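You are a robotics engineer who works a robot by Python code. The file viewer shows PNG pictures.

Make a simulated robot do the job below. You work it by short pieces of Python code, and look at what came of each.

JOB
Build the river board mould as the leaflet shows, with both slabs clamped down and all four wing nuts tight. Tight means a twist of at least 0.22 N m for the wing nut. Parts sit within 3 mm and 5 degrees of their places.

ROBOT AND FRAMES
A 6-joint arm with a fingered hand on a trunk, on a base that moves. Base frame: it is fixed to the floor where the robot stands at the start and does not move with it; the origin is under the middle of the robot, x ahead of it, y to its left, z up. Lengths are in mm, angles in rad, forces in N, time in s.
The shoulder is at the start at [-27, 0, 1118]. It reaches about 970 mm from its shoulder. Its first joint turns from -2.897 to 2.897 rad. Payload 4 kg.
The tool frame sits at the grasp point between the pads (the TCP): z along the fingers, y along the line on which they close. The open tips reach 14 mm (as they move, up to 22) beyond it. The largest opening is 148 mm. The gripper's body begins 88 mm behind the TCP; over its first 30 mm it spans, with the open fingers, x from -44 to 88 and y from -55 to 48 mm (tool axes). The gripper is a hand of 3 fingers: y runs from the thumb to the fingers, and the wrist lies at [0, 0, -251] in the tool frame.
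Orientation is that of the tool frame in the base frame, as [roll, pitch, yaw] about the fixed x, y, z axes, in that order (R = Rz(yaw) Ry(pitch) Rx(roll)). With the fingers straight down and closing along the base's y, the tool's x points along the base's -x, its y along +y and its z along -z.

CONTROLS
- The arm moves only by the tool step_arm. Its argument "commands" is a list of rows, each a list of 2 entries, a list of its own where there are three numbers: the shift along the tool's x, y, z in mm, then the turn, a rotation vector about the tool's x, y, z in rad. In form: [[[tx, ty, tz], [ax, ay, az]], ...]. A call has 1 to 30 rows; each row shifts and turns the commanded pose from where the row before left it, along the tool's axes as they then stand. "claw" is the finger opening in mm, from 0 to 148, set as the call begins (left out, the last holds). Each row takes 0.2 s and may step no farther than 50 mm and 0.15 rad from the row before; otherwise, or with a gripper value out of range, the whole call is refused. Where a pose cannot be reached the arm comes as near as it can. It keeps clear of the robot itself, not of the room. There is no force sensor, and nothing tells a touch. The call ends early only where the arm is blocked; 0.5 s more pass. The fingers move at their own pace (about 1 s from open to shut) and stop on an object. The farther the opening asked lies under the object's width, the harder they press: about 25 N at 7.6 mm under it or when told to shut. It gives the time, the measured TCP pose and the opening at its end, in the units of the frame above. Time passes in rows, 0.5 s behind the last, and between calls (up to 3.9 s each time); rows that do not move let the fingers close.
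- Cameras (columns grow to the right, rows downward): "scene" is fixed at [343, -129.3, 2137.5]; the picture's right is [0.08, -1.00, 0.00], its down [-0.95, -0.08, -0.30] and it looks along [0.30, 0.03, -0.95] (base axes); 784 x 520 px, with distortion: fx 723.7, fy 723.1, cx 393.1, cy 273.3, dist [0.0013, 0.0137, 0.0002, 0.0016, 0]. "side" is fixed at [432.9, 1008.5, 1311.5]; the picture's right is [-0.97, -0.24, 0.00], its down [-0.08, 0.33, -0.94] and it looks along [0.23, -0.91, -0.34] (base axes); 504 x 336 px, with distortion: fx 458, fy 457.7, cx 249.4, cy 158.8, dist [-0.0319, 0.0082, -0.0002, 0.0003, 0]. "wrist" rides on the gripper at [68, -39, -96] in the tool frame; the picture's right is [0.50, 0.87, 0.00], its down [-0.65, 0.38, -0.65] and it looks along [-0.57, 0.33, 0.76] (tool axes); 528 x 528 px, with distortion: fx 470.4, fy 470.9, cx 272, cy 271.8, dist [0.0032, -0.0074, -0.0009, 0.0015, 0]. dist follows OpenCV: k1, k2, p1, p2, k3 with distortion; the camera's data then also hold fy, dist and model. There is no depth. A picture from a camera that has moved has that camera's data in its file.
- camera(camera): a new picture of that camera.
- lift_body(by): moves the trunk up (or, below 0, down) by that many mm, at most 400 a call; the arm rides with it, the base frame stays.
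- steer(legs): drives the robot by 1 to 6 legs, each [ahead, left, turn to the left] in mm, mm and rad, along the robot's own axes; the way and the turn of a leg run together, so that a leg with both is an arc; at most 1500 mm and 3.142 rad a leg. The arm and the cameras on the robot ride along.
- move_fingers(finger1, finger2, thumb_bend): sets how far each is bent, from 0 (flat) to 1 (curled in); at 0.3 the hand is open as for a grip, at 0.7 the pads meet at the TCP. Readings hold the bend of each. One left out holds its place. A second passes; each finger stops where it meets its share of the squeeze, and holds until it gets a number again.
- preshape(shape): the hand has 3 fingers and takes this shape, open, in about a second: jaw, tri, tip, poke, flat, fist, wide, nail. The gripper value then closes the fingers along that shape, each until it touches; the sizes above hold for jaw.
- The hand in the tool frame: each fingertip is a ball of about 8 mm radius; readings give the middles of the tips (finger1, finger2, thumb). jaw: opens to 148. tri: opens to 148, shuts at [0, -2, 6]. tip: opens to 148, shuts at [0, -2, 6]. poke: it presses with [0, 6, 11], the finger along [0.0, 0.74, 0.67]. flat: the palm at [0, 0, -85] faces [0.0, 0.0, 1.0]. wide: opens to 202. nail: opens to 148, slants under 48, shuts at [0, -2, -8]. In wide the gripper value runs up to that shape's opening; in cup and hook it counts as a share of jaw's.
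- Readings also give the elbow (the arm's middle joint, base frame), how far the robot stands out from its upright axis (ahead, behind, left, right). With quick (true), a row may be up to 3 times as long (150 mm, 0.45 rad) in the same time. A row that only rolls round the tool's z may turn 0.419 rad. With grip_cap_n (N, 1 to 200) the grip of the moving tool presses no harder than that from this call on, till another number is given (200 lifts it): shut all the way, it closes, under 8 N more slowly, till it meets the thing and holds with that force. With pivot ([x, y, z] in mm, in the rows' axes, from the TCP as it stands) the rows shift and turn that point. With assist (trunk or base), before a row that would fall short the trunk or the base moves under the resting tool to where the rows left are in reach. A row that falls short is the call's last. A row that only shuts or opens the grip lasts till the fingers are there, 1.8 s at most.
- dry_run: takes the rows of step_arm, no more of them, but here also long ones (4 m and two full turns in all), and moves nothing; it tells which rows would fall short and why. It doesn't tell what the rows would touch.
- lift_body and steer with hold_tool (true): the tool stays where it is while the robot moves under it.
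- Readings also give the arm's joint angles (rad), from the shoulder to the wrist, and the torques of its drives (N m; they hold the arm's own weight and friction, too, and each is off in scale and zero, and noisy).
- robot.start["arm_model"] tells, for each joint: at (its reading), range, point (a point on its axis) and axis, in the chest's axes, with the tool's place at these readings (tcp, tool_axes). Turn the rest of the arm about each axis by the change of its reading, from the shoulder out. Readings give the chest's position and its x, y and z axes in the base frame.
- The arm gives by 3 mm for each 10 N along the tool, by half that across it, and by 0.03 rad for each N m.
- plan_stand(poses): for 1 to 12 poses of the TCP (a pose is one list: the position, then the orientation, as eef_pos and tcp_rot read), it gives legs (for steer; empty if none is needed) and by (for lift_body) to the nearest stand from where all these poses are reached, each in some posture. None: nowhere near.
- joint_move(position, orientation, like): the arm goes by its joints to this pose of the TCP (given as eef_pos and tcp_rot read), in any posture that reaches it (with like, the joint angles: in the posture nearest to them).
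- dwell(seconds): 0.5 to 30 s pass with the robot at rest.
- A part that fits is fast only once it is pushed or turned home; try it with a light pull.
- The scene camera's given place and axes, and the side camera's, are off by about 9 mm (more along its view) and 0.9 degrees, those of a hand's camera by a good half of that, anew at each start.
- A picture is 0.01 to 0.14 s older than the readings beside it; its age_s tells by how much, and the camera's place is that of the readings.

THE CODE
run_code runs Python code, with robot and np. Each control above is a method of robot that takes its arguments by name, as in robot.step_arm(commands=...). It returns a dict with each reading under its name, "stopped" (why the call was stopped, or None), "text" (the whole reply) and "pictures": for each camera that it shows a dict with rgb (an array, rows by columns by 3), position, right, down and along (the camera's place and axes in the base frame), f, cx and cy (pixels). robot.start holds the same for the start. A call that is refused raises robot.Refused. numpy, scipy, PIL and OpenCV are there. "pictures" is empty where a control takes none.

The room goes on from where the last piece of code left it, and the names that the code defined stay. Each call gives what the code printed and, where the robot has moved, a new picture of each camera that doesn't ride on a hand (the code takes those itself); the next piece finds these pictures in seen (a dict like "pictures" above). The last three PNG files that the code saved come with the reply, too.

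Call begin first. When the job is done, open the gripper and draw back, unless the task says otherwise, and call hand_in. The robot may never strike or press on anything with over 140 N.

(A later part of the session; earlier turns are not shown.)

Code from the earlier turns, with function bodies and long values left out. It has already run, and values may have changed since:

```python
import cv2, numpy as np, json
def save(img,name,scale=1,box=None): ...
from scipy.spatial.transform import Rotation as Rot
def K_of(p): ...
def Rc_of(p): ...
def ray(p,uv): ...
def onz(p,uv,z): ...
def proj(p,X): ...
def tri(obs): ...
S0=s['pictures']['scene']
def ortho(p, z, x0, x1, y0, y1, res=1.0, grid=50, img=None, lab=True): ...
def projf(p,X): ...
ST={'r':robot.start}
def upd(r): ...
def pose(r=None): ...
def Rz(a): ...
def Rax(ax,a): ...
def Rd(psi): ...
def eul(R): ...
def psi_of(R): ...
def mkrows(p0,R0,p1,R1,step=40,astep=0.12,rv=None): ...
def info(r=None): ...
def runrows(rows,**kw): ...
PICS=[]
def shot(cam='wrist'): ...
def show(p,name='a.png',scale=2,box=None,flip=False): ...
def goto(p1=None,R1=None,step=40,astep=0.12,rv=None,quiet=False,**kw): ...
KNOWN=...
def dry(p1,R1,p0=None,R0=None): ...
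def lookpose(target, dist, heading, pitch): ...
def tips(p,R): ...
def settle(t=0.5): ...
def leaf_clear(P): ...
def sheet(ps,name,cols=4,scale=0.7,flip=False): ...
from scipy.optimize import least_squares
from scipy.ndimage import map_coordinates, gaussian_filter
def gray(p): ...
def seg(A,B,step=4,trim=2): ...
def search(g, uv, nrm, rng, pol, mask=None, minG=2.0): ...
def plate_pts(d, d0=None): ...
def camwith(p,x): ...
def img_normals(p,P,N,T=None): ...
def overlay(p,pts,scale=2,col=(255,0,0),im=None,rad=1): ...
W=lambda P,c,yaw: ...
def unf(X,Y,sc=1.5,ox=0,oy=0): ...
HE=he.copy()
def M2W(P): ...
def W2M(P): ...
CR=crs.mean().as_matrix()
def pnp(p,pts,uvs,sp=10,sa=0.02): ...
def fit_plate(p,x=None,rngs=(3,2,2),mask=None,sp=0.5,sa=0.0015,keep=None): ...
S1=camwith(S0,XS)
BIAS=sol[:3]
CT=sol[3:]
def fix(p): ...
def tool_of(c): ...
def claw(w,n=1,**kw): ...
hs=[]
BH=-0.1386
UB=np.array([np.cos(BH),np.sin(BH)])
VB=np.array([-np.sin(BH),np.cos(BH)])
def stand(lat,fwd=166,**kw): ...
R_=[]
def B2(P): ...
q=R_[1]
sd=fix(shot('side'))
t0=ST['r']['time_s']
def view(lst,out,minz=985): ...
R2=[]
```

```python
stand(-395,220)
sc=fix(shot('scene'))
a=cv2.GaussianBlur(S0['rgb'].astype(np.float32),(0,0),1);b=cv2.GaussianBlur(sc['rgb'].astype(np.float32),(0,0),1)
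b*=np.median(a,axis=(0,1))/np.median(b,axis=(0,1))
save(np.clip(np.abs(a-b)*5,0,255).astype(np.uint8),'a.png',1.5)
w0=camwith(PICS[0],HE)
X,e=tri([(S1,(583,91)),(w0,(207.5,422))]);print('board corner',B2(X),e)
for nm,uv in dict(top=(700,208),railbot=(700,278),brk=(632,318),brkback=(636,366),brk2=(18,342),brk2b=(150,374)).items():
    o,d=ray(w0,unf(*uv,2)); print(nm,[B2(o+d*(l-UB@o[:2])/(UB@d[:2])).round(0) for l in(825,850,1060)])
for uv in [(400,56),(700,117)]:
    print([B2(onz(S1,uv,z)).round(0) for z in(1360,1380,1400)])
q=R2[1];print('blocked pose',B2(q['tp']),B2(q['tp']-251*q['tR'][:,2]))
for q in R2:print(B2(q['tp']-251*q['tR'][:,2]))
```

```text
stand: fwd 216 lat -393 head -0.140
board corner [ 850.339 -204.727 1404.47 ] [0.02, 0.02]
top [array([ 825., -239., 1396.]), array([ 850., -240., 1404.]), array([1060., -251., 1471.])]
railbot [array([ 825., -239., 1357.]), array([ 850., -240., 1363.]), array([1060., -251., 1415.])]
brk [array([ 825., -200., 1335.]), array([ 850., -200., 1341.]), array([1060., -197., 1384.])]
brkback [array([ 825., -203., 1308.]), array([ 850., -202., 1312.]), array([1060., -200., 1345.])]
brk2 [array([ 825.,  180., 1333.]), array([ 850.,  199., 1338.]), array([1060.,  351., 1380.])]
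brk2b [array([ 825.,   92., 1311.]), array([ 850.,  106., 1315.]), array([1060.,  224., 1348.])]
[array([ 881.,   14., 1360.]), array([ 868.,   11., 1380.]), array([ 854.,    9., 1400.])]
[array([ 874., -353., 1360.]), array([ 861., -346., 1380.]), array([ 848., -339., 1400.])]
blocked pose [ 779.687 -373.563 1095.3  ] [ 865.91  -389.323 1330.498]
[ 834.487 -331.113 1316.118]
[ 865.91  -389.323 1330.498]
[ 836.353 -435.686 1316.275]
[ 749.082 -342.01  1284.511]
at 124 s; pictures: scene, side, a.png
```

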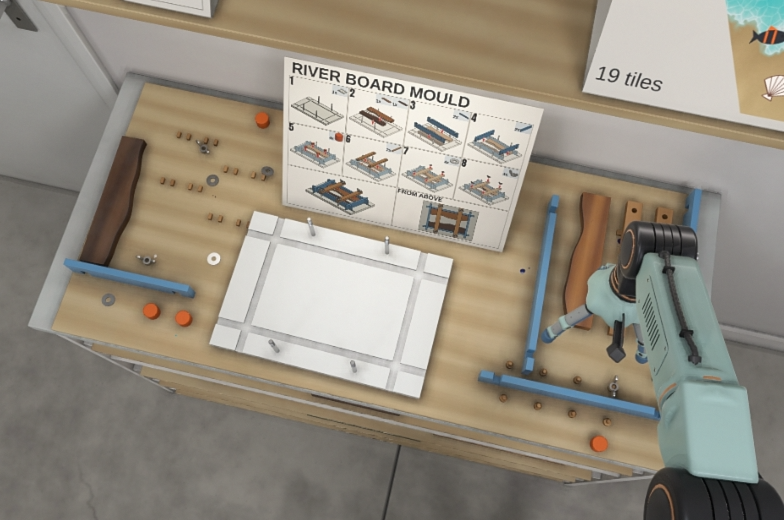

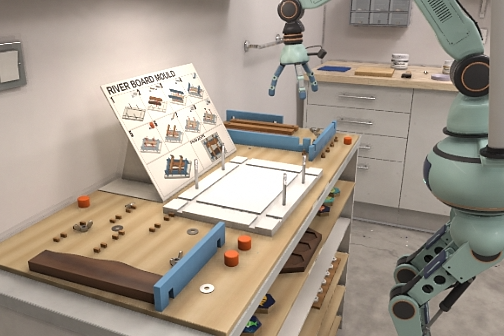

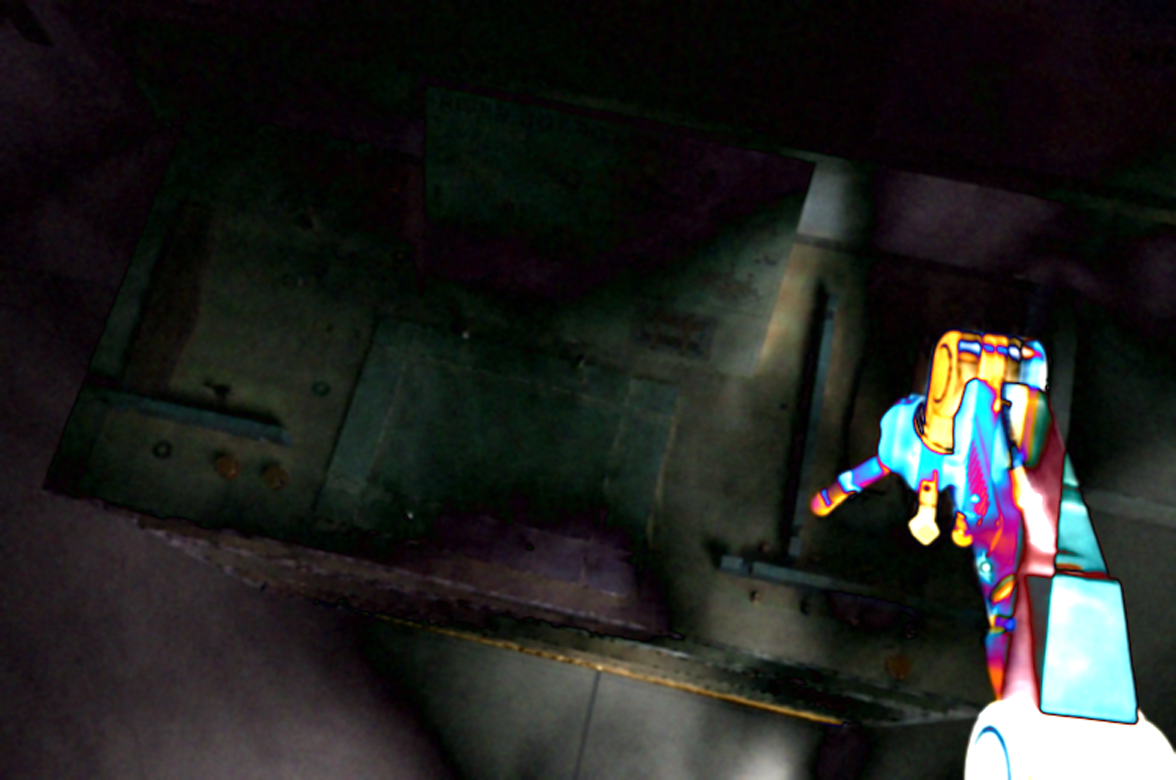

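```python
class Halt(Exception): pass
def shelf_ok(p,R):
    w=B2(p-251*R[:,2]); return not(w[0]>765 and w[2]>1272)
def goto(p1=None,R1=None,step=40,astep=0.12,rv=None,quiet=False,allow=False,**kw):
    p0,R0=pose()
    p1=p0 if p1 is None else np.array(p1,float); R1=R0 if R1 is None else R1
    v=Rot.from_matrix(R0.T@R1).as_rotvec() if rv is None else rv
    for t in np.linspace(0.1,1,10):
        if not shelf_ok(p0+t*(p1-p0),R0@Rot.from_rotvec(v*t).as_matrix()): raise Halt('shelf guard')
    r=runrows(mkrows(p0,R0,p1,R1,step,astep,rv),**kw)
    p,R=pose(); e=p-p1; a=np.degrees(Rot.from_matrix(R@R1.T).as_rotvec())
    if (np.linalg.norm(e)>4 or np.linalg.norm(a)>1.5) and not quiet:
        print('OFF by',e,a,'|',[l for l in r['text'].split('\n') if not any(l.startswith(k) for k in KNOWN)])
        if (np.linalg.norm(e)>10 or np.linalg.norm(a)>4) and not allow: raise Halt('off')
    if r.get('stopped') and not allow: raise Halt('stopped')
    return r
def T4(obs,views=None,sc=1.5,cols=2):
    views=views or R2; S=528*sc; ob=[]
    for X,Y in obs:
        i=int(Y//S)*cols+int(X//S); ob.append((views[i],unf(X%S,Y%S,sc)))
    return tri(ob)
pts={'sl_sf':[(101,400),(1087,186),(610,1093)],'sl_sn':[(639,470),(1191,667),(124,1258),(1264,1415)],'sl_wf':[(62,498),(997,203),(564,1022)],'sl_wn':[(642,562),(1098,691),(107,1183),(1148,1415)],
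'sl_bot':[(135,1273),(1261,1429)],
'h1f':[(161,323),(629,1167),(1320,971)],'h1n':[(608,378),(1282,609),(175,1333),(1385,1372)],'h2f':[(193,240),(1271,175),(694,1268),(1423,971)],'h2n':[(607,286),(1401,581),(207,1464),(1538,1373)],
'sw_f':[(105,147),(1320,54),(1487,874)],'sw_n':[(516,195),(1454,447),(365,1502)],'sw_nb':[(504,249),(1425,461)],
'lw_f':[(52,631),(876,244),(474,933),(1028,955)],'lw_f2':[(63,602),(897,239),(483,944),(1051,954)],'lw_notch':[(153,614),(910,302),(1044,1002)],'nut':[(738,281),(1502,741)]}
Q={}
for k,v in pts.items():
    X,e=T4(v);Q[k]=X;print(k,X,B2(X),e)
print(np.linalg.norm(Q['sl_sf']-Q['sl_sn']),np.linalg.norm(Q['h1f']-Q['h1n']),np.linalg.norm(Q['sw_f']-Q['sw_n']))
```

```text
sl_sf [ 925.653 -503.995  881.028] [ 986.406 -371.276  881.028] [0.32, 0.76, 0.47]
sl_sn [ 672.685 -465.734  881.938] [ 730.579 -368.332  881.938] [0.77, 0.82, 0.36, 0.38]
sl_wf [ 932.783 -453.707  882.124] [ 986.52  -320.486  882.124] [0.47, 0.07, 0.51]
sl_wn [ 678.759 -424.184  881.797] [ 730.854 -326.341  881.797] [0.63, 0.56, 0.38, 0.27]
sl_bot [ 672.282 -465.928  863.868] [ 730.206 -368.58   863.868] [0.09, 0.09]
h1f [ 901.407 -545.975  885.713] [ 968.193 -416.204  885.713] [0.1, 0.2, 0.26]
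h1n [ 680.35  -512.176  885.772] [ 744.586 -413.27   885.772] [0.68, 0.77, 0.25, 0.25]
h2f [ 892.843 -601.268  885.729] [ 967.35  -472.15   885.729] [0.17, 0.69, 0.14, 0.48]
h2n [ 671.867 -567.534  885.74 ] [ 743.832 -469.269  885.74 ] [0.57, 0.73, 0.23, 0.3]
sw_f [ 943.882 -651.132  906.773] [1024.788 -514.484  906.773] [0.35, 0.84, 0.51]
sw_n [ 717.702 -611.857  905.865] [ 795.352 -506.835  905.865] [0.94, 1.47, 0.79]
sw_nb [ 719.066 -612.58   864.327] [ 796.803 -507.362  864.327] [0.91, 0.91]
lw_f [ 911.823 -391.396  907.121] [ 957.153 -261.668  907.121] [0.3, 0.62, 0.27, 0.41]
lw_f2 [ 910.126 -402.286  907.955] [ 956.977 -272.688  907.955] [0.57, 0.82, 0.21, 0.73]
lw_notch [ 875.641 -398.265  905.988] [ 922.266 -273.47   905.988] [0.54, 0.86, 0.53]
nut [ 595.288 -580.817  873.506] [ 669.823 -493.004  873.506] [0.71, 0.71]
255.84589478297374 223.6263364332262 229.56597791229788
at 124 s; pictures: none, as the robot has not moved
```

```python
src=np.float32([unf(500,551,2.5),unf(937,551,2.5),unf(928,842,2.5),unf(504,841,2.5)])
k=3.6;dst=np.float32([[10,10],[390,10],[390,270],[10,270]])*k
H=cv2.getPerspectiveTransform(src,dst)
plan=cv2.warpPerspective(PICS[1]['rgb'],H,(int(400*k),int(280*k)),flags=cv2.INTER_CUBIC)
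im=plan.copy()
for a in(-80,80,-92,92): cv2.line(im,(0,int((140-a)*k)),(60,int((140-a)*k)),(255,0,0),1)
for b in(-128,128,-130,130): cv2.line(im,(int((200-b)*k),int(135*k)),(int((200-b)*k),int(145*k)),(255,0,0),1)
save(im,'a.png')
show(PICS[2],'b.png',7,(180,280,420,440),True)
show(PICS[2],'c.png',5,(130,130,490,290),True)
```

```text
at 124 s; pictures: a.png, b.png, c.png
```

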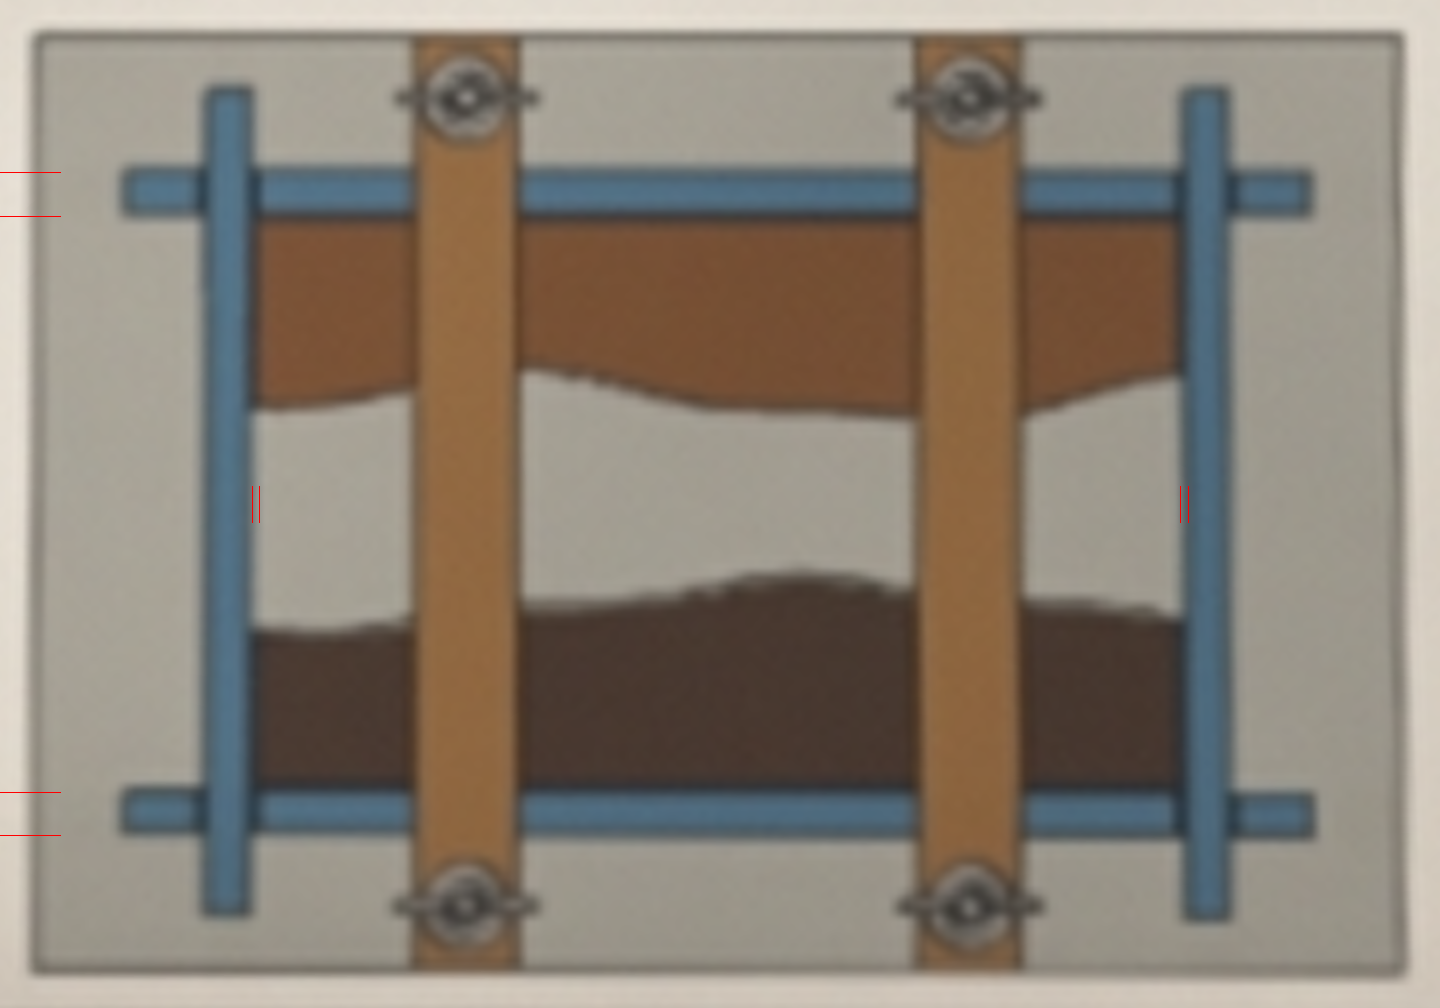

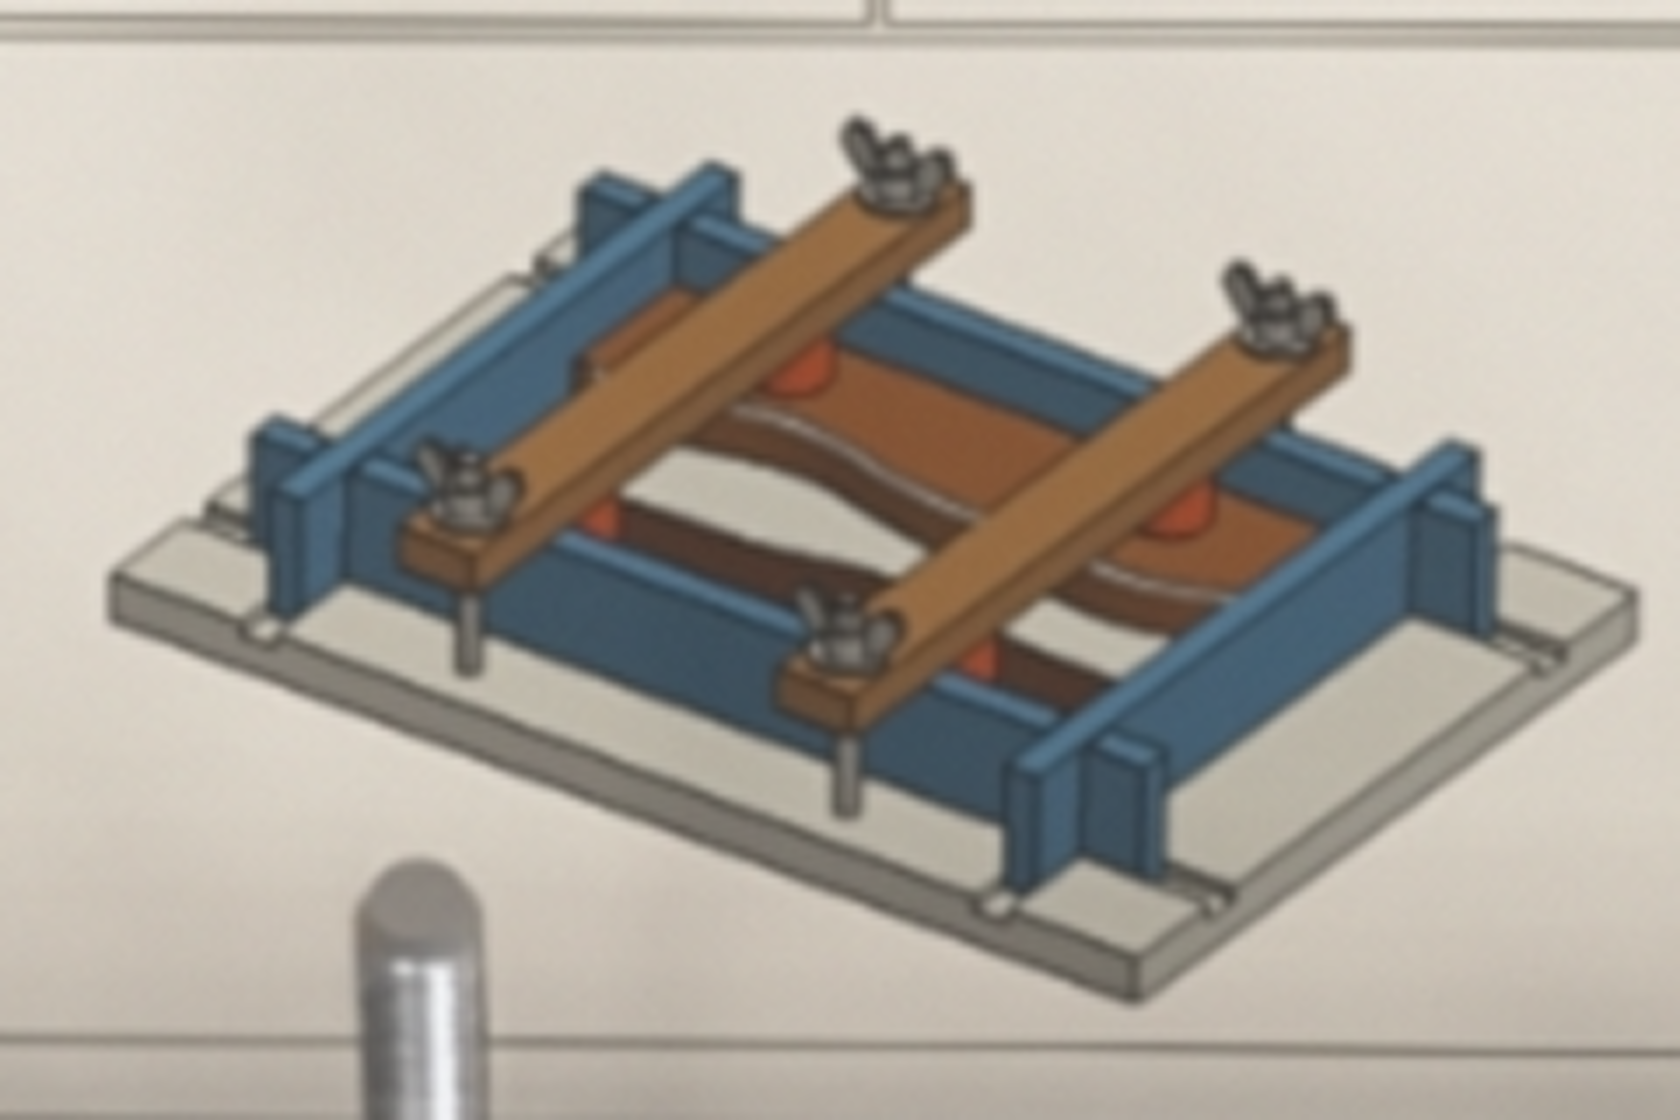

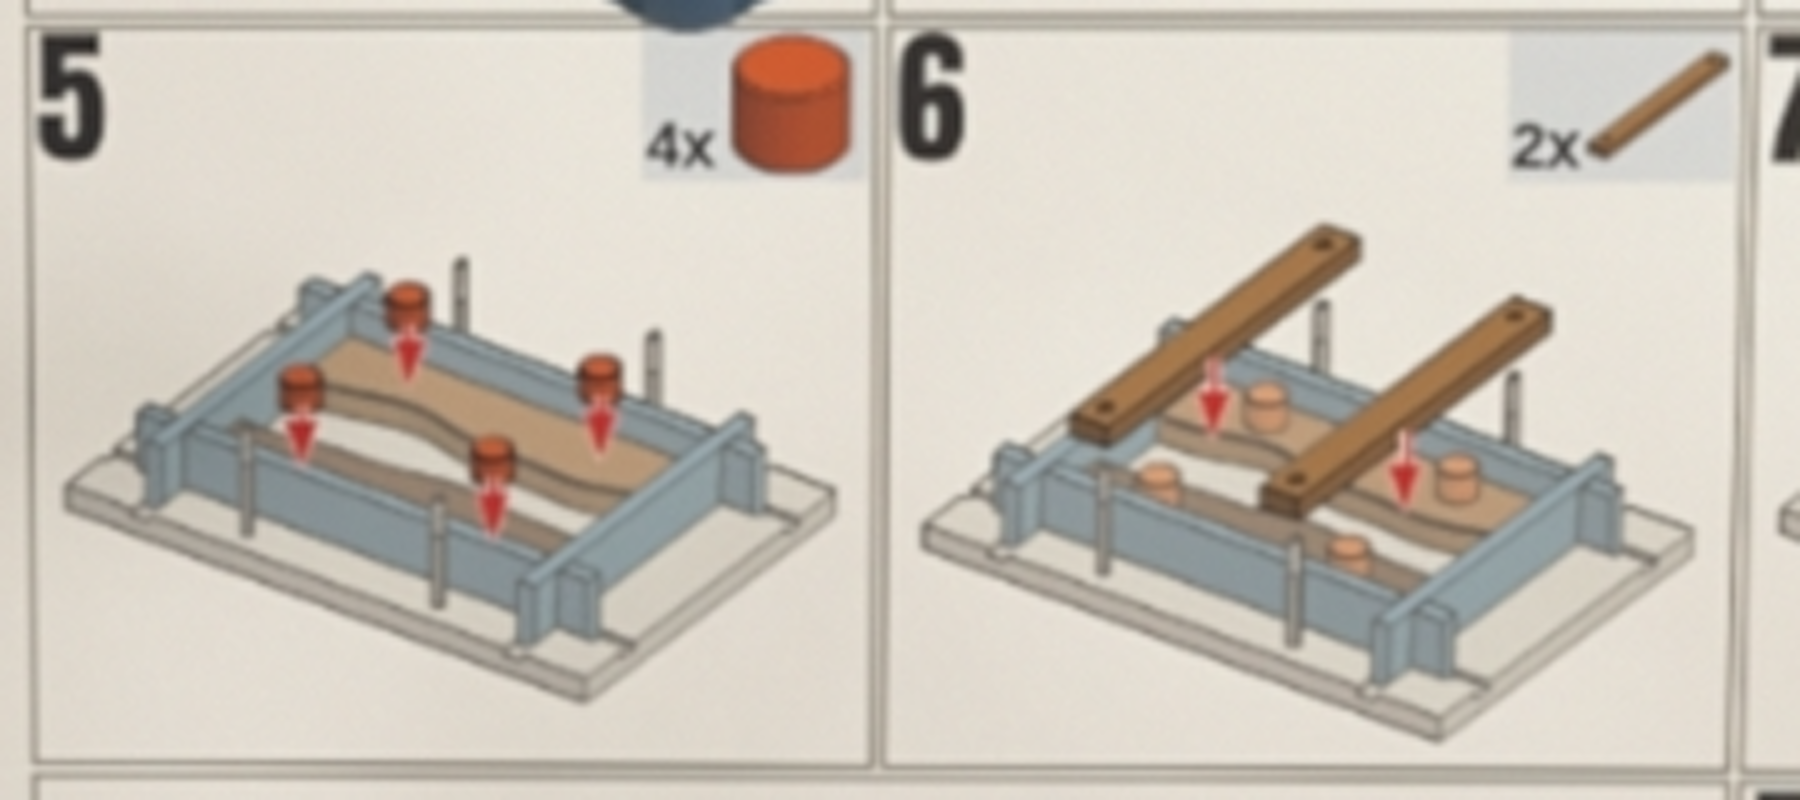

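```python
def col(p):
    if 'c' not in p: p['c']=gaussian_filter(p['rgb'].astype(float),(0.6,0.6,0))
    return p['c']
def toolcam(p):
    q=dict(p);q['position']=CT.copy();q['right'],q['down'],q['along']=CR.T;return q
def finger_mask(p,pad=0):
    if p.get('cam')!='wrist': return None
    m=np.zeros((528,528),np.uint8);c=toolcam(p);nail=p['r']['shape']=='nail'
    for t in np.array(p['r']['fingertips']):
        r=np.linalg.norm(t[:2]);u=t[:2]/r
        if nail and t[2]<0: ch=[(r,t[2]),(r+14,-16),(r+36,-44),(37,-91)]
        else: ch=[(r,t[2]),(r+np.interp(r,[10,28,48,82],[9,6,2,-2]),-11),(np.interp(r,[10,28,48,82],[40,50,60,66]),-41),(37,-91)]
        for (r0,z0),(r1,z1) in zip(ch[:-1],ch[1:]):
            for s_ in np.linspace(0,1,12):
                X=np.r_[u*(r0+s_*(r1-r0)),z0+s_*(z1-z0)];d=(X-CT)@CR[:,2]
                if d<15: continue
                uv=projf(c,X)[0]
                if abs(uv).max()<3000: cv2.circle(m,(int(uv[0]),int(uv[1])),int((13+pad)*470/d*np.linalg.norm(X-CT)/d),1,-1)
    return m>0
EX,EY,EZ=np.eye(3)
def box_edges(x0,x1,y0,y1,z0,z1,top=True,vert=True,bot=True,ends=(1,1)):
    E=[]
    for z,nz,on in((z1,EZ,top),(z0,-EZ,bot)):
        if not on: continue
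        E+=[((x0,y0,z),(x1,y0,z),nz,-EY),((x0,y1,z),(x1,y1,z),nz,EY)]
        if ends[0]: E+=[((x0,y0,z),(x0,y1,z),nz,-EX)]
        if ends[1]: E+=[((x1,y0,z),(x1,y1,z),nz,EX)]
    if vert:
        for x,nx,on in((x0,-EX,ends[0]),(x1,EX,ends[1])):
            if on: E+=[((x,y0,z0),(x,y0,z1),nx,-EY),((x,y1,z0),(x,y1,z1),nx,EY)]
    return E
def circ_edges(cx,cy,z,r,n=20,nz=EZ):
    a=np.linspace(0,2*np.pi,n+1)[:-1];out=[]
    for t in a:
        c=np.array([cx+r*np.cos(t),cy+r*np.sin(t),z]);tg=np.array([-np.sin(t),np.cos(t),0])*0.1
        out.append((c-tg,c+tg,nz,nz))
    return out
def poseRT(x): return np.array(x[:3]),Rot.from_euler('ZYX',[x[3],x[4],x[5]],degrees=True).as_matrix()
def sample_spec(E,step=3,trim=1.5):
    idx=[];ts=[]
    for i,(A,B,n1,n2) in enumerate(E):
        L=np.linalg.norm(np.subtract(B,A))
        t=[0.5] if L<2*trim+1 else np.linspace(trim/L,1-trim/L,max(2,int(L/(step if L>40 else 1.5))))
        idx+=[i]*len(t);ts+=list(t)
    return np.array(idx),np.array(ts)
def eval_edges(E,idx,ts):
    A=np.array([e[0] for e in E],float)[idx];B=np.array([e[1] for e in E],float)[idx]
    return A+(B-A)*ts[:,None],(B-A)/np.linalg.norm(B-A,axis=1)[:,None]
def visible(E,idx,Pw,R,c):
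    n1=np.array([e[2] for e in E])[idx]@R.T;n2=np.array([e[3] for e in E])[idx]@R.T
    v=c['position']-Pw;v/=np.linalg.norm(v,axis=1)[:,None]
    a=(n1*v).sum(1);b=(n2*v).sum(1); return (a>0.03)|(b>0.03)
def fitpart(views,model,x0,sig,rngs=(6,4,2,2),minG=4,keep=None,verbose=True,masks=None):
    # x = [x,y,z,yaw,pitch,roll, shape...]; sig 0 = fixed
    x0=np.array(x0,float);sig=np.array(sig,float);fr=sig>0;x=x0.copy()
    idx,ts=sample_spec(model(x[6:]))
    masks=masks or [finger_mask(c) for c in views]
    for rng in rngs:
        E=model(x[6:]);P,T=eval_edges(E,idx,ts);t,R=poseRT(x);Pw=P@R.T+t;Tw=T@R.T;M=[]
        for c,mk in zip(views,masks):
            uv=projf(c,Pw);tg=projf(c,Pw+Tw*0.3)-uv;n=np.stack([-tg[:,1],tg[:,0]],1);n/=np.linalg.norm(n,axis=1)[:,None]+1e-9
            m,ok,b=search(col(c),uv,n,rng,0,mk,minG);ok&=visible(E,idx,Pw,R,c)
            if keep is not None: ok&=keep(P,Pw,c)
            M.append((m,n,ok))
        def f(y):
            z=x.copy();z[fr]=y;P,_=eval_edges(model(z[6:]),idx,ts);t,R=poseRT(z);Pw=P@R.T+t
            return np.concatenate([((projf(c,Pw[ok])-m[ok])*n[ok]).sum(1) for c,(m,n,ok) in zip(views,M)]+[(y-x0[fr])/sig[fr]])
        o=least_squares(f,x[fr],loss='cauchy',f_scale=max(0.7,rng/4),max_nfev=20);x[fr]=o.x
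    J=o.jac;sd=np.zeros(len(x));sd[fr]=np.sqrt(np.diag(np.linalg.inv(J.T@J)))
    if verbose: print('fit',x.round(2),'med %.2f px'%np.median(np.abs(o.fun)),'n',[int(m[2].sum()) for m in M],'sd',sd[fr].round(2))
    return x
def drawpart(c,model,x,scale=1.5,im=None,colr=(255,0,0),rad=0.8,tR=None):
    E=model(x[6:]);idx,ts=sample_spec(E);P,T=eval_edges(E,idx,ts);t,R=poseRT(x) if tR is None else tR;Pw=P@R.T+t
    return overlay(c,Pw[visible(E,idx,Pw,R,c)],scale,colr,im,rad)
# slab: origin mid straight top edge, y towards the wavy edge
def m_slab(s):
    L,H=s[:2];h=L/2
    return [((-h,0,0),(h,0,0),EZ,-EY),((-h,0,0),(-h,38,0),EZ,-EX),((h,0,0),(h,38,0),EZ,EX),((-h,0,-H),(-h,0,0),-EX,-EY),((h,0,-H),(h,0,0),EX,-EY),((-h,0,-H),(h,0,-H),-EZ,-EY),((-h,0,-H),(-h,34,-H),-EZ,-EX),((h,0,-H),(h,34,-H),-EZ,EX)]
def m_lw(s):
    L,T,H,n0,n1=s[:5];h=L/2;t=T/2
    E=box_edges(-h,h,-t,t,-H,0,top=False)
    for a,b in((-h,-n1),(-n0,n0),(n1,h)): E+=box_edges(a,b,-t,t,-H,0,vert=False,bot=False)
    return E
def m_sw(s):
    L,T,H,n0,n1=s[:5];h=L/2;t=T/2
    E=box_edges(-h,h,-t,t,-H,0,bot=False)
    for a,b in((-h,-n1),(-n0,n0),(n1,h)): E+=[((a,-t,-H),(b,-t,-H),-EZ,-EY),((a,t,-H),(b,t,-H),-EZ,EY)]
    for a in(-n1,-n0,n0,n1): E+=[((a,-t,-H),(a,-t,-H+16),-EY,-EY),((a,t,-H),(a,t,-H+16),EY,EY)]
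    return E
def m_bar(s):
    L,Wd,H,hh,r=s[:5]
    return box_edges(-L/2,L/2,-Wd/2,Wd/2,-H,0)+circ_edges(hh,0,0,r)+circ_edges(-hh,0,0,r)
V=R2+R_
mid=(Q['sl_sf']+Q['sl_sn'])/2
xsl=fitpart(V,m_slab,[*mid,-8.6,0,0,256,18],[3,3,3,2,0,0,3,3],rngs=(3,2,2))
xb1=fitpart(V,m_bar,[*(Q['h1f']+Q['h1n'])/2,-8.7,0,0,260,30,14,112,5],[3,3,3,2,0,0,3,3,3,1,1],rngs=(3,2,2))
xb2=fitpart(V,m_bar,[*(Q['h2f']+Q['h2n'])/2,-8.7,0,0,260,30,14,112,5],[3,3,3,2,0,0,3,3,3,1,1],rngs=(3,2,2))
e=(Q['lw_f']+Q['lw_f2'])/2
xl1=fitpart(V,m_lw,[*(e-Rz(-6.5)@[165,0,0]),-6.5,0,0,330,12,43,129,143],[3,3,3,2,0,0,3,1,3,2,2],rngs=(8,5,3,2,2))
xs1=fitpart(V,m_sw,[*((Q['sw_f']+Q['sw_n'])/2+Rz(-9.8)@[0,-6,0]),-9.8,0,0,230,12,43,79,93],[3,3,3,2,0,0,3,1,3,2,2],rngs=(4,3,2,2))
ims=[]
for c in V[:6]:
    im=None
    for m,x in((m_slab,xsl),(m_bar,xb1),(m_bar,xb2),(m_lw,xl1),(m_sw,xs1)): im=drawpart(c,m,x,1.5,im)
    ims.append(im)
sheet(ims[:4],'a.png',2,1,True);sheet(ims[4:],'b.png',2,1,True)
ims=[]
for h in hs[0::2]:
    im=h['rgb'].copy();m=finger_mask(h);im[m]=im[m]*0.6+np.array([100,0,0]);ims.append(im)
sheet(ims,'c.png',3,0.7,True)
```

```text
fit [ 798.93 -484.83  882.55   -8.65    0.      0.    256.46   19.48] med 0.37 px n [121, 127, 240, 133, 222, 73, 51] sd [0.09 0.05 0.14 0.04 0.16 0.23]
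fit [ 790.67 -529.07  885.56   -8.66    0.      0.    259.09   27.47   14.08  111.79    4.81] med 0.34 px n [328, 278, 291, 360, 289, 114, 106] sd [0.07 0.04 0.08 0.02 0.15 0.07 0.18 0.1  0.06]
fit [ 782.45 -584.36  885.51   -8.66    0.      0.    259.62   27.56   14.15  111.92    4.83] med 0.30 px n [267, 260, 265, 297, 299, 98, 59] sd [0.08 0.04 0.08 0.02 0.18 0.06 0.25 0.1  0.06]
fit [ 748.23 -375.27  908.46   -7.67    0.      0.    328.68   11.53   45.    128.09  141.53] med 0.39 px n [299, 289, 221, 322, 328, 149, 139] sd [0.08 0.03 0.11 0.01 0.21 0.05 0.2  0.15 0.16]
fit [ 830.3  -637.02  907.73   -9.96    0.      0.    229.05   11.68   44.12   79.07   92.61] med 0.22 px n [228, 318, 219, 190, 325, 0, 0] sd [0.11 0.05 0.1  0.03 0.27 0.06 0.16 0.2  0.19]
at 124 s; pictures: a.png, b.png, c.png
```

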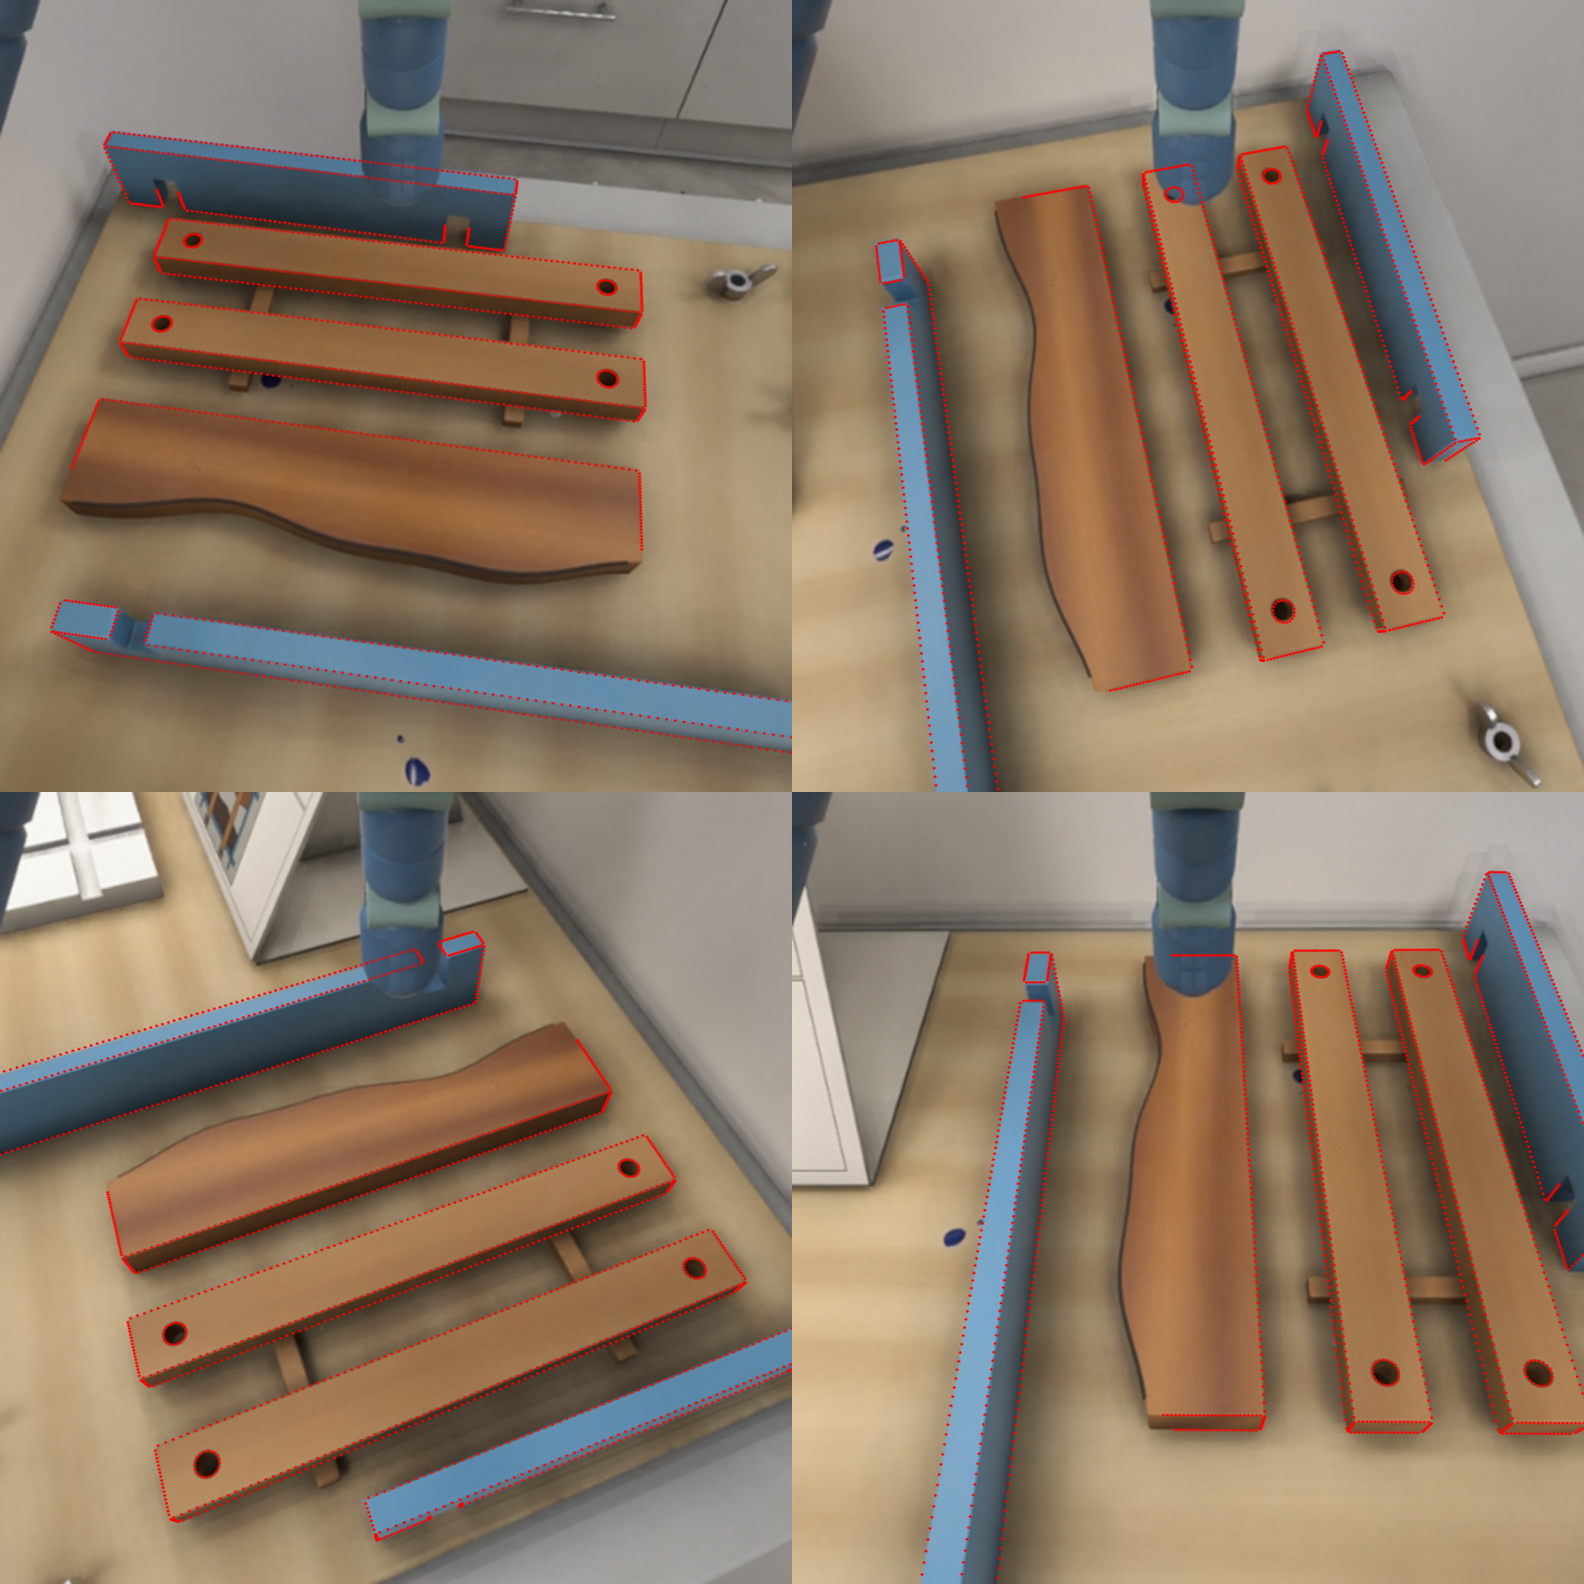

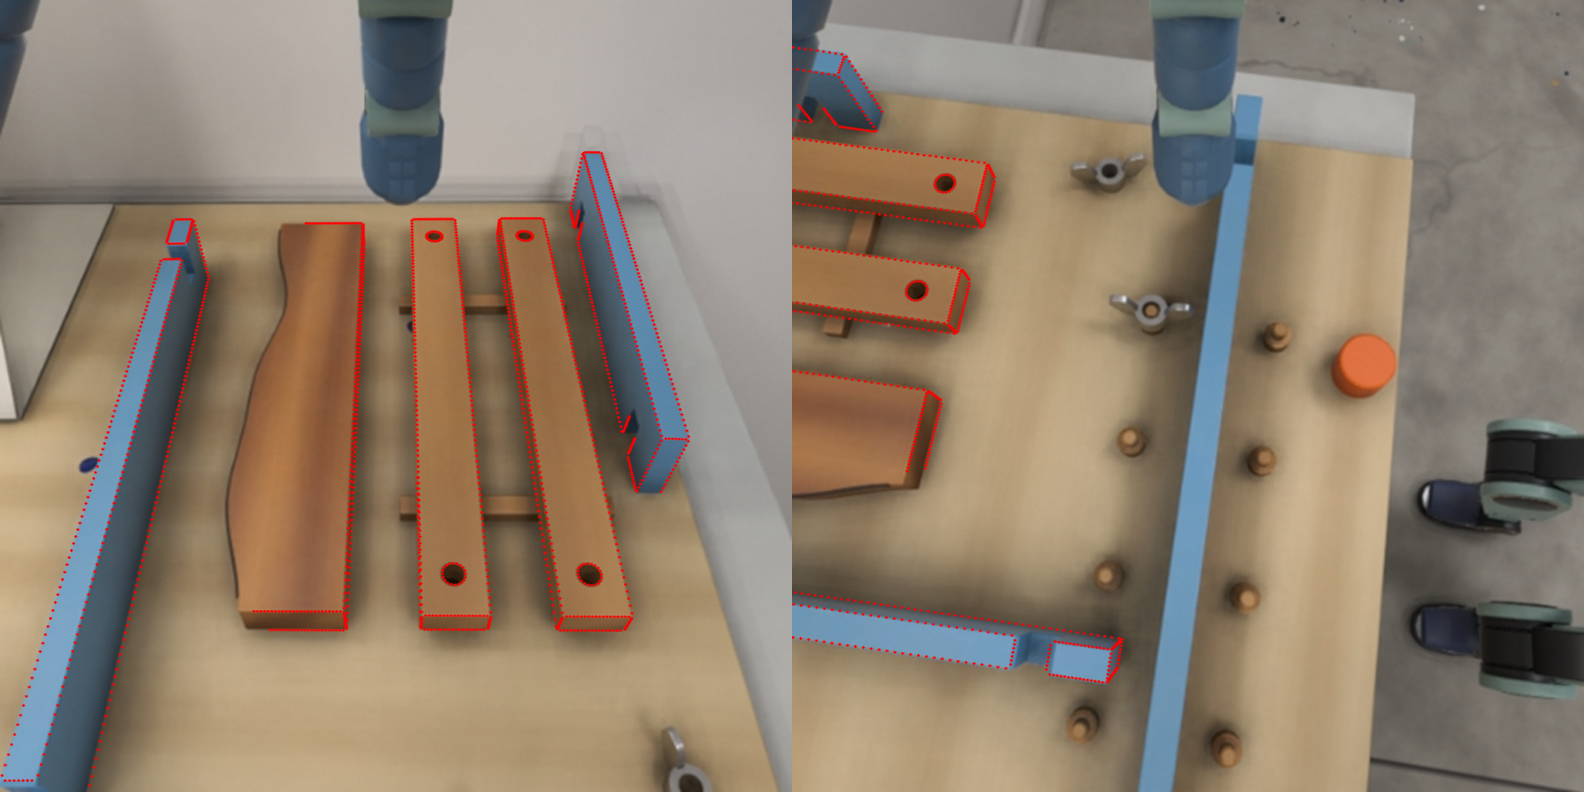

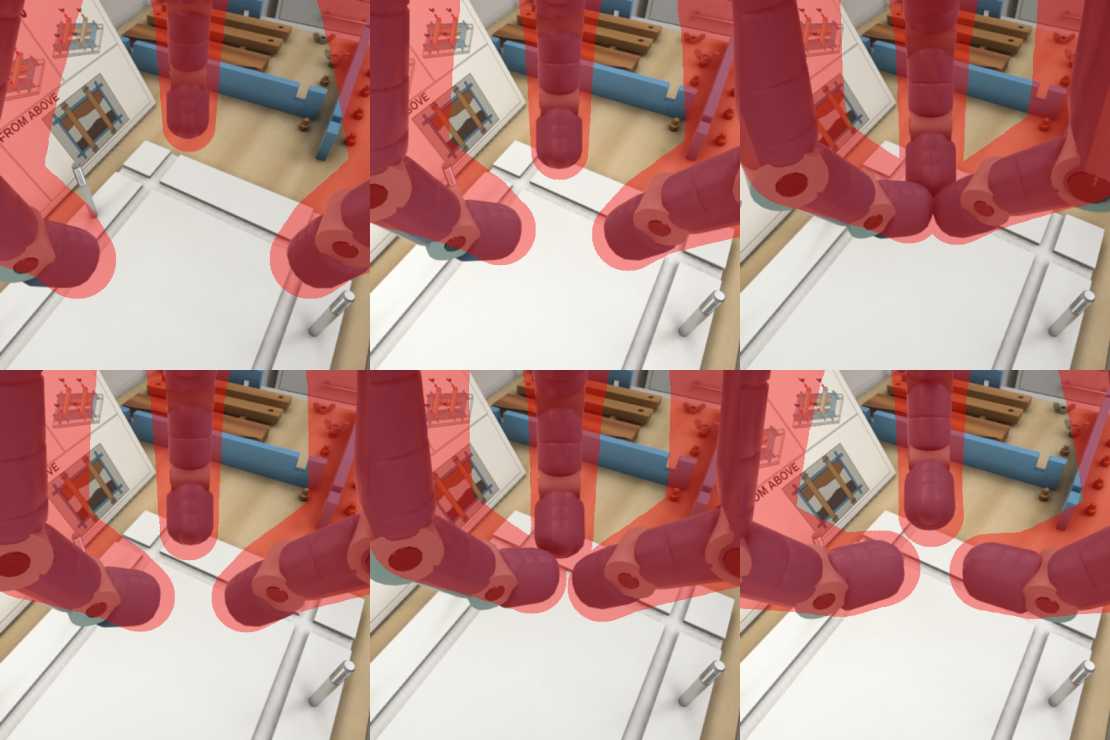

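```python
import inspect
ZB=863.4
def finger_mask(p,pad=0):
    if p.get('cam')!='wrist': return None
    m=np.zeros((528,528),np.uint8);c=toolcam(p);nail=p['r']['shape']=='nail'
    for t in np.array(p['r']['fingertips']):
        r=np.linalg.norm(t[:2]);u=t[:2]/r
        if nail and t[2]<0: ch=[(r,t[2]),(r+15,-14),(r+38,-42),(37,-91)]
        else: ch=[(r+1,t[2]),(r+np.interp(r,[10,28,48,82],[12,9,5,-1]),-10),(np.interp(r,[10,28,48,82],[43,55,66,72]),-41),(37,-91)]
        for (r0,z0),(r1,z1) in zip(ch[:-1],ch[1:]):
            for s_ in np.linspace(0,1,12):
                X=np.r_[u*(r0+s_*(r1-r0)),z0+s_*(z1-z0)];d=(X-CT)@CR[:,2]
                if d<15: continue
                uv=projf(c,X)[0]
                if abs(uv).max()<3000: cv2.circle(m,(int(uv[0]),int(uv[1])),int((12+pad)*470/d*(np.linalg.norm(X-CT)/d)**0.7),1,-1)
    return m>0
def tgo(p,R=None,**kw): return goto(np.array(p,float)-BIAS,R,**kw)
def tpos(): return pose()[0]+BIAS
def rel(dp=(0,0,0),drot=None,step=10,astep=0.1,n=None,**kw):
    # world-frame shift and world-frame rotation vector (deg) of the commanded pose
    p0,R0=pose();R1=R0 if drot is None else Rot.from_rotvec(np.radians(drot)).as_matrix()@R0
    return runrows(mkrows(p0,R0,p0+np.array(dp,float),R1,step,astep),**kw)
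def look(): 
    settle(); return fix(shot())
t,R=poseRT(xsl); G=t+R@[0,13.3,0]; G[2]=881
claw(95)
tgo([760,-470,1000],Rd(-110)); tgo([G[0],G[1],950],Rd(-188.65)); c1=look()
tgo([G[0],G[1],905],Rd(-188.65),step=15); c2=look(); info(); print(ST['r']['fingertips'])
x=fitpart([c1,c2],m_slab,xsl,[3,3,0,2,0,0,0,0],rngs=(4,3,2))
def tipdown(c,z):
    p,R=tool_of(c);T=np.array(c['r']['fingertips']);P=p+T@R.T;P[:,2]=z
    a=np.linspace(0,6.28,30);return np.vstack([q+np.c_[10*np.cos(a),10*np.sin(a),0*a] for q in P])
sheet([overlay(c,tipdown(c,882),1.5,(0,255,0),drawpart(c,m_slab,x)) for c in(c1,c2)],'a.png',2,1,True)
```

```text
t 133.6 p [ 800.9 -472.1  906.6] psi 170.9 z [ 0.005 -0.008 -1.   ] w 94.7 q [-0.061, 0.888, 0.0, 1.011, -0.017, 1.1, 1.656] base [160.0, -419.0, -0.14] trunk [-268.0, 49.0]
[[47.5, 27.5, 5.9], [-48.6, 27.9, 5.7], [0.2, -55.6, 6.6]]
fit [ 799.37 -482.94  882.55   -8.65    0.      0.    256.46   19.48] med 0.13 px n [88, 1] sd [0.16 0.07 0.08]
at 134 s; pictures: scene, side, a.png
```

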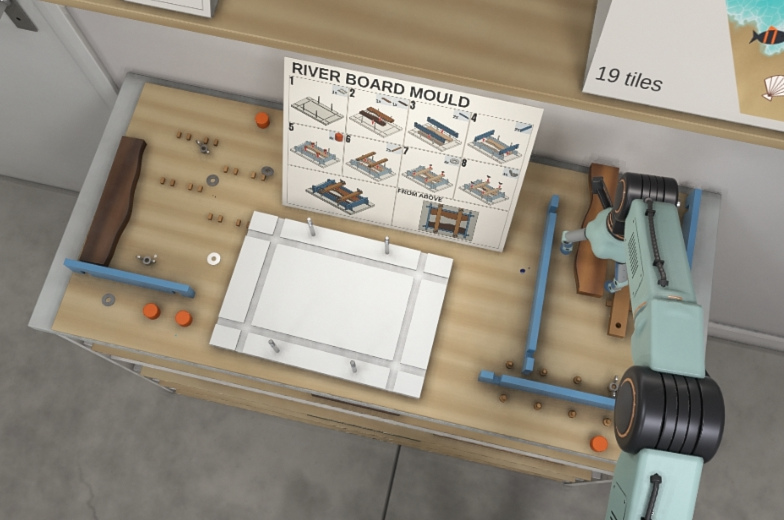

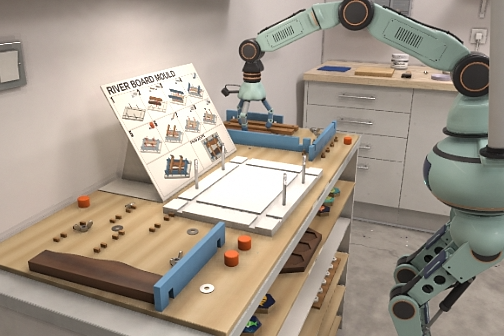

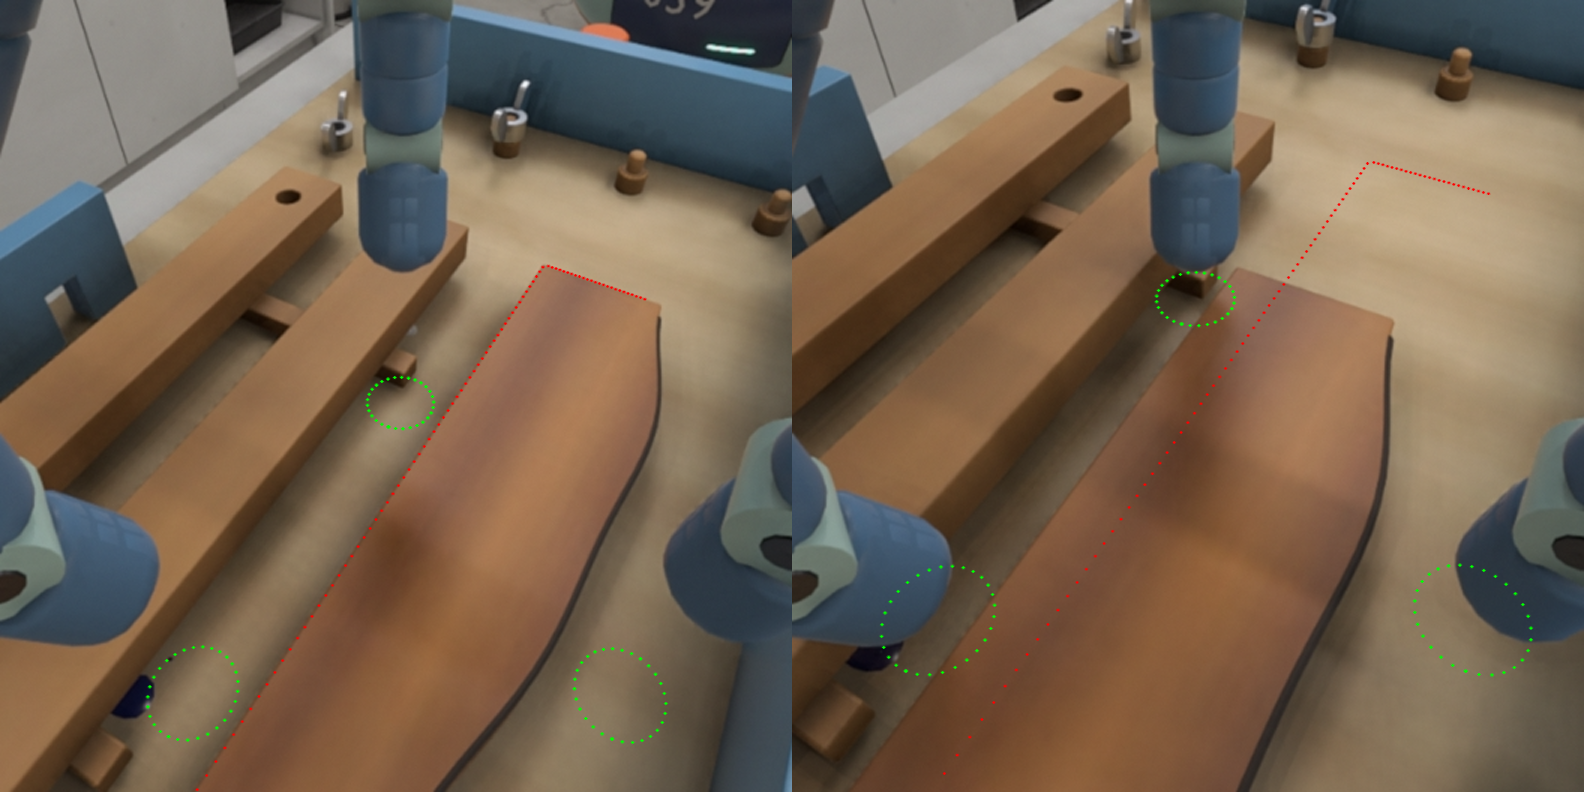

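```python
a=onz(c2,unf(1237,268,1.5,792),882.5);b=onz(c2,unf(853,790,1.5,792),882.5);print(a,b,np.degrees(np.arctan2(*(b-a)[1::-1])))
yaw=np.degrees(np.arctan2(*(b-a)[1::-1]));x0=xsl.copy();x0[:3]=a+Rz(yaw)@[128,0,0];x0[3]=yaw
rel((0,0,50),step=15); c3=look()
tgo([790,-470,985],Rd(-110)); c4=look()
tgo([770,-480,985],Rd(-30)); c5=look()
xsl=fitpart([c2,c3,c4,c5],m_slab,x0,[3,3,2,2,0,0,2,2],rngs=(6,4,3,2))
sheet([drawpart(c,m_slab,xsl) for c in(c2,c3,c4,c5)],'a.png',2,1,True)
for m,x in((m_bar,xb1),(m_bar,xb2),(m_lw,xl1)): print(x[:4],fitpart([c3,c4,c5],m,x,[3,3,0,2]+[0]*7,rngs=(4,3,2),verbose=False)[:4])
```

```text
[ 734.762 -486.62   882.5  ] [ 872.019 -504.851  882.5  ] -7.565961155638211
fit [ 860.87 -503.31  882.24   -7.64    0.      0.    256.93   19.94] med 0.49 px n [61, 67, 67, 143] sd [0.27 0.11 0.14 0.06 0.55 0.59]
[ 790.67  -529.065  885.564   -8.66 ] [ 790.781 -528.771  885.564   -8.465]
[ 782.454 -584.358  885.512   -8.658] [ 781.912 -584.415  885.512   -8.345]
[ 748.229 -375.268  908.459   -7.667] [ 747.217 -374.464  908.459   -7.728]
at 142 s; pictures: scene, side, a.png
```

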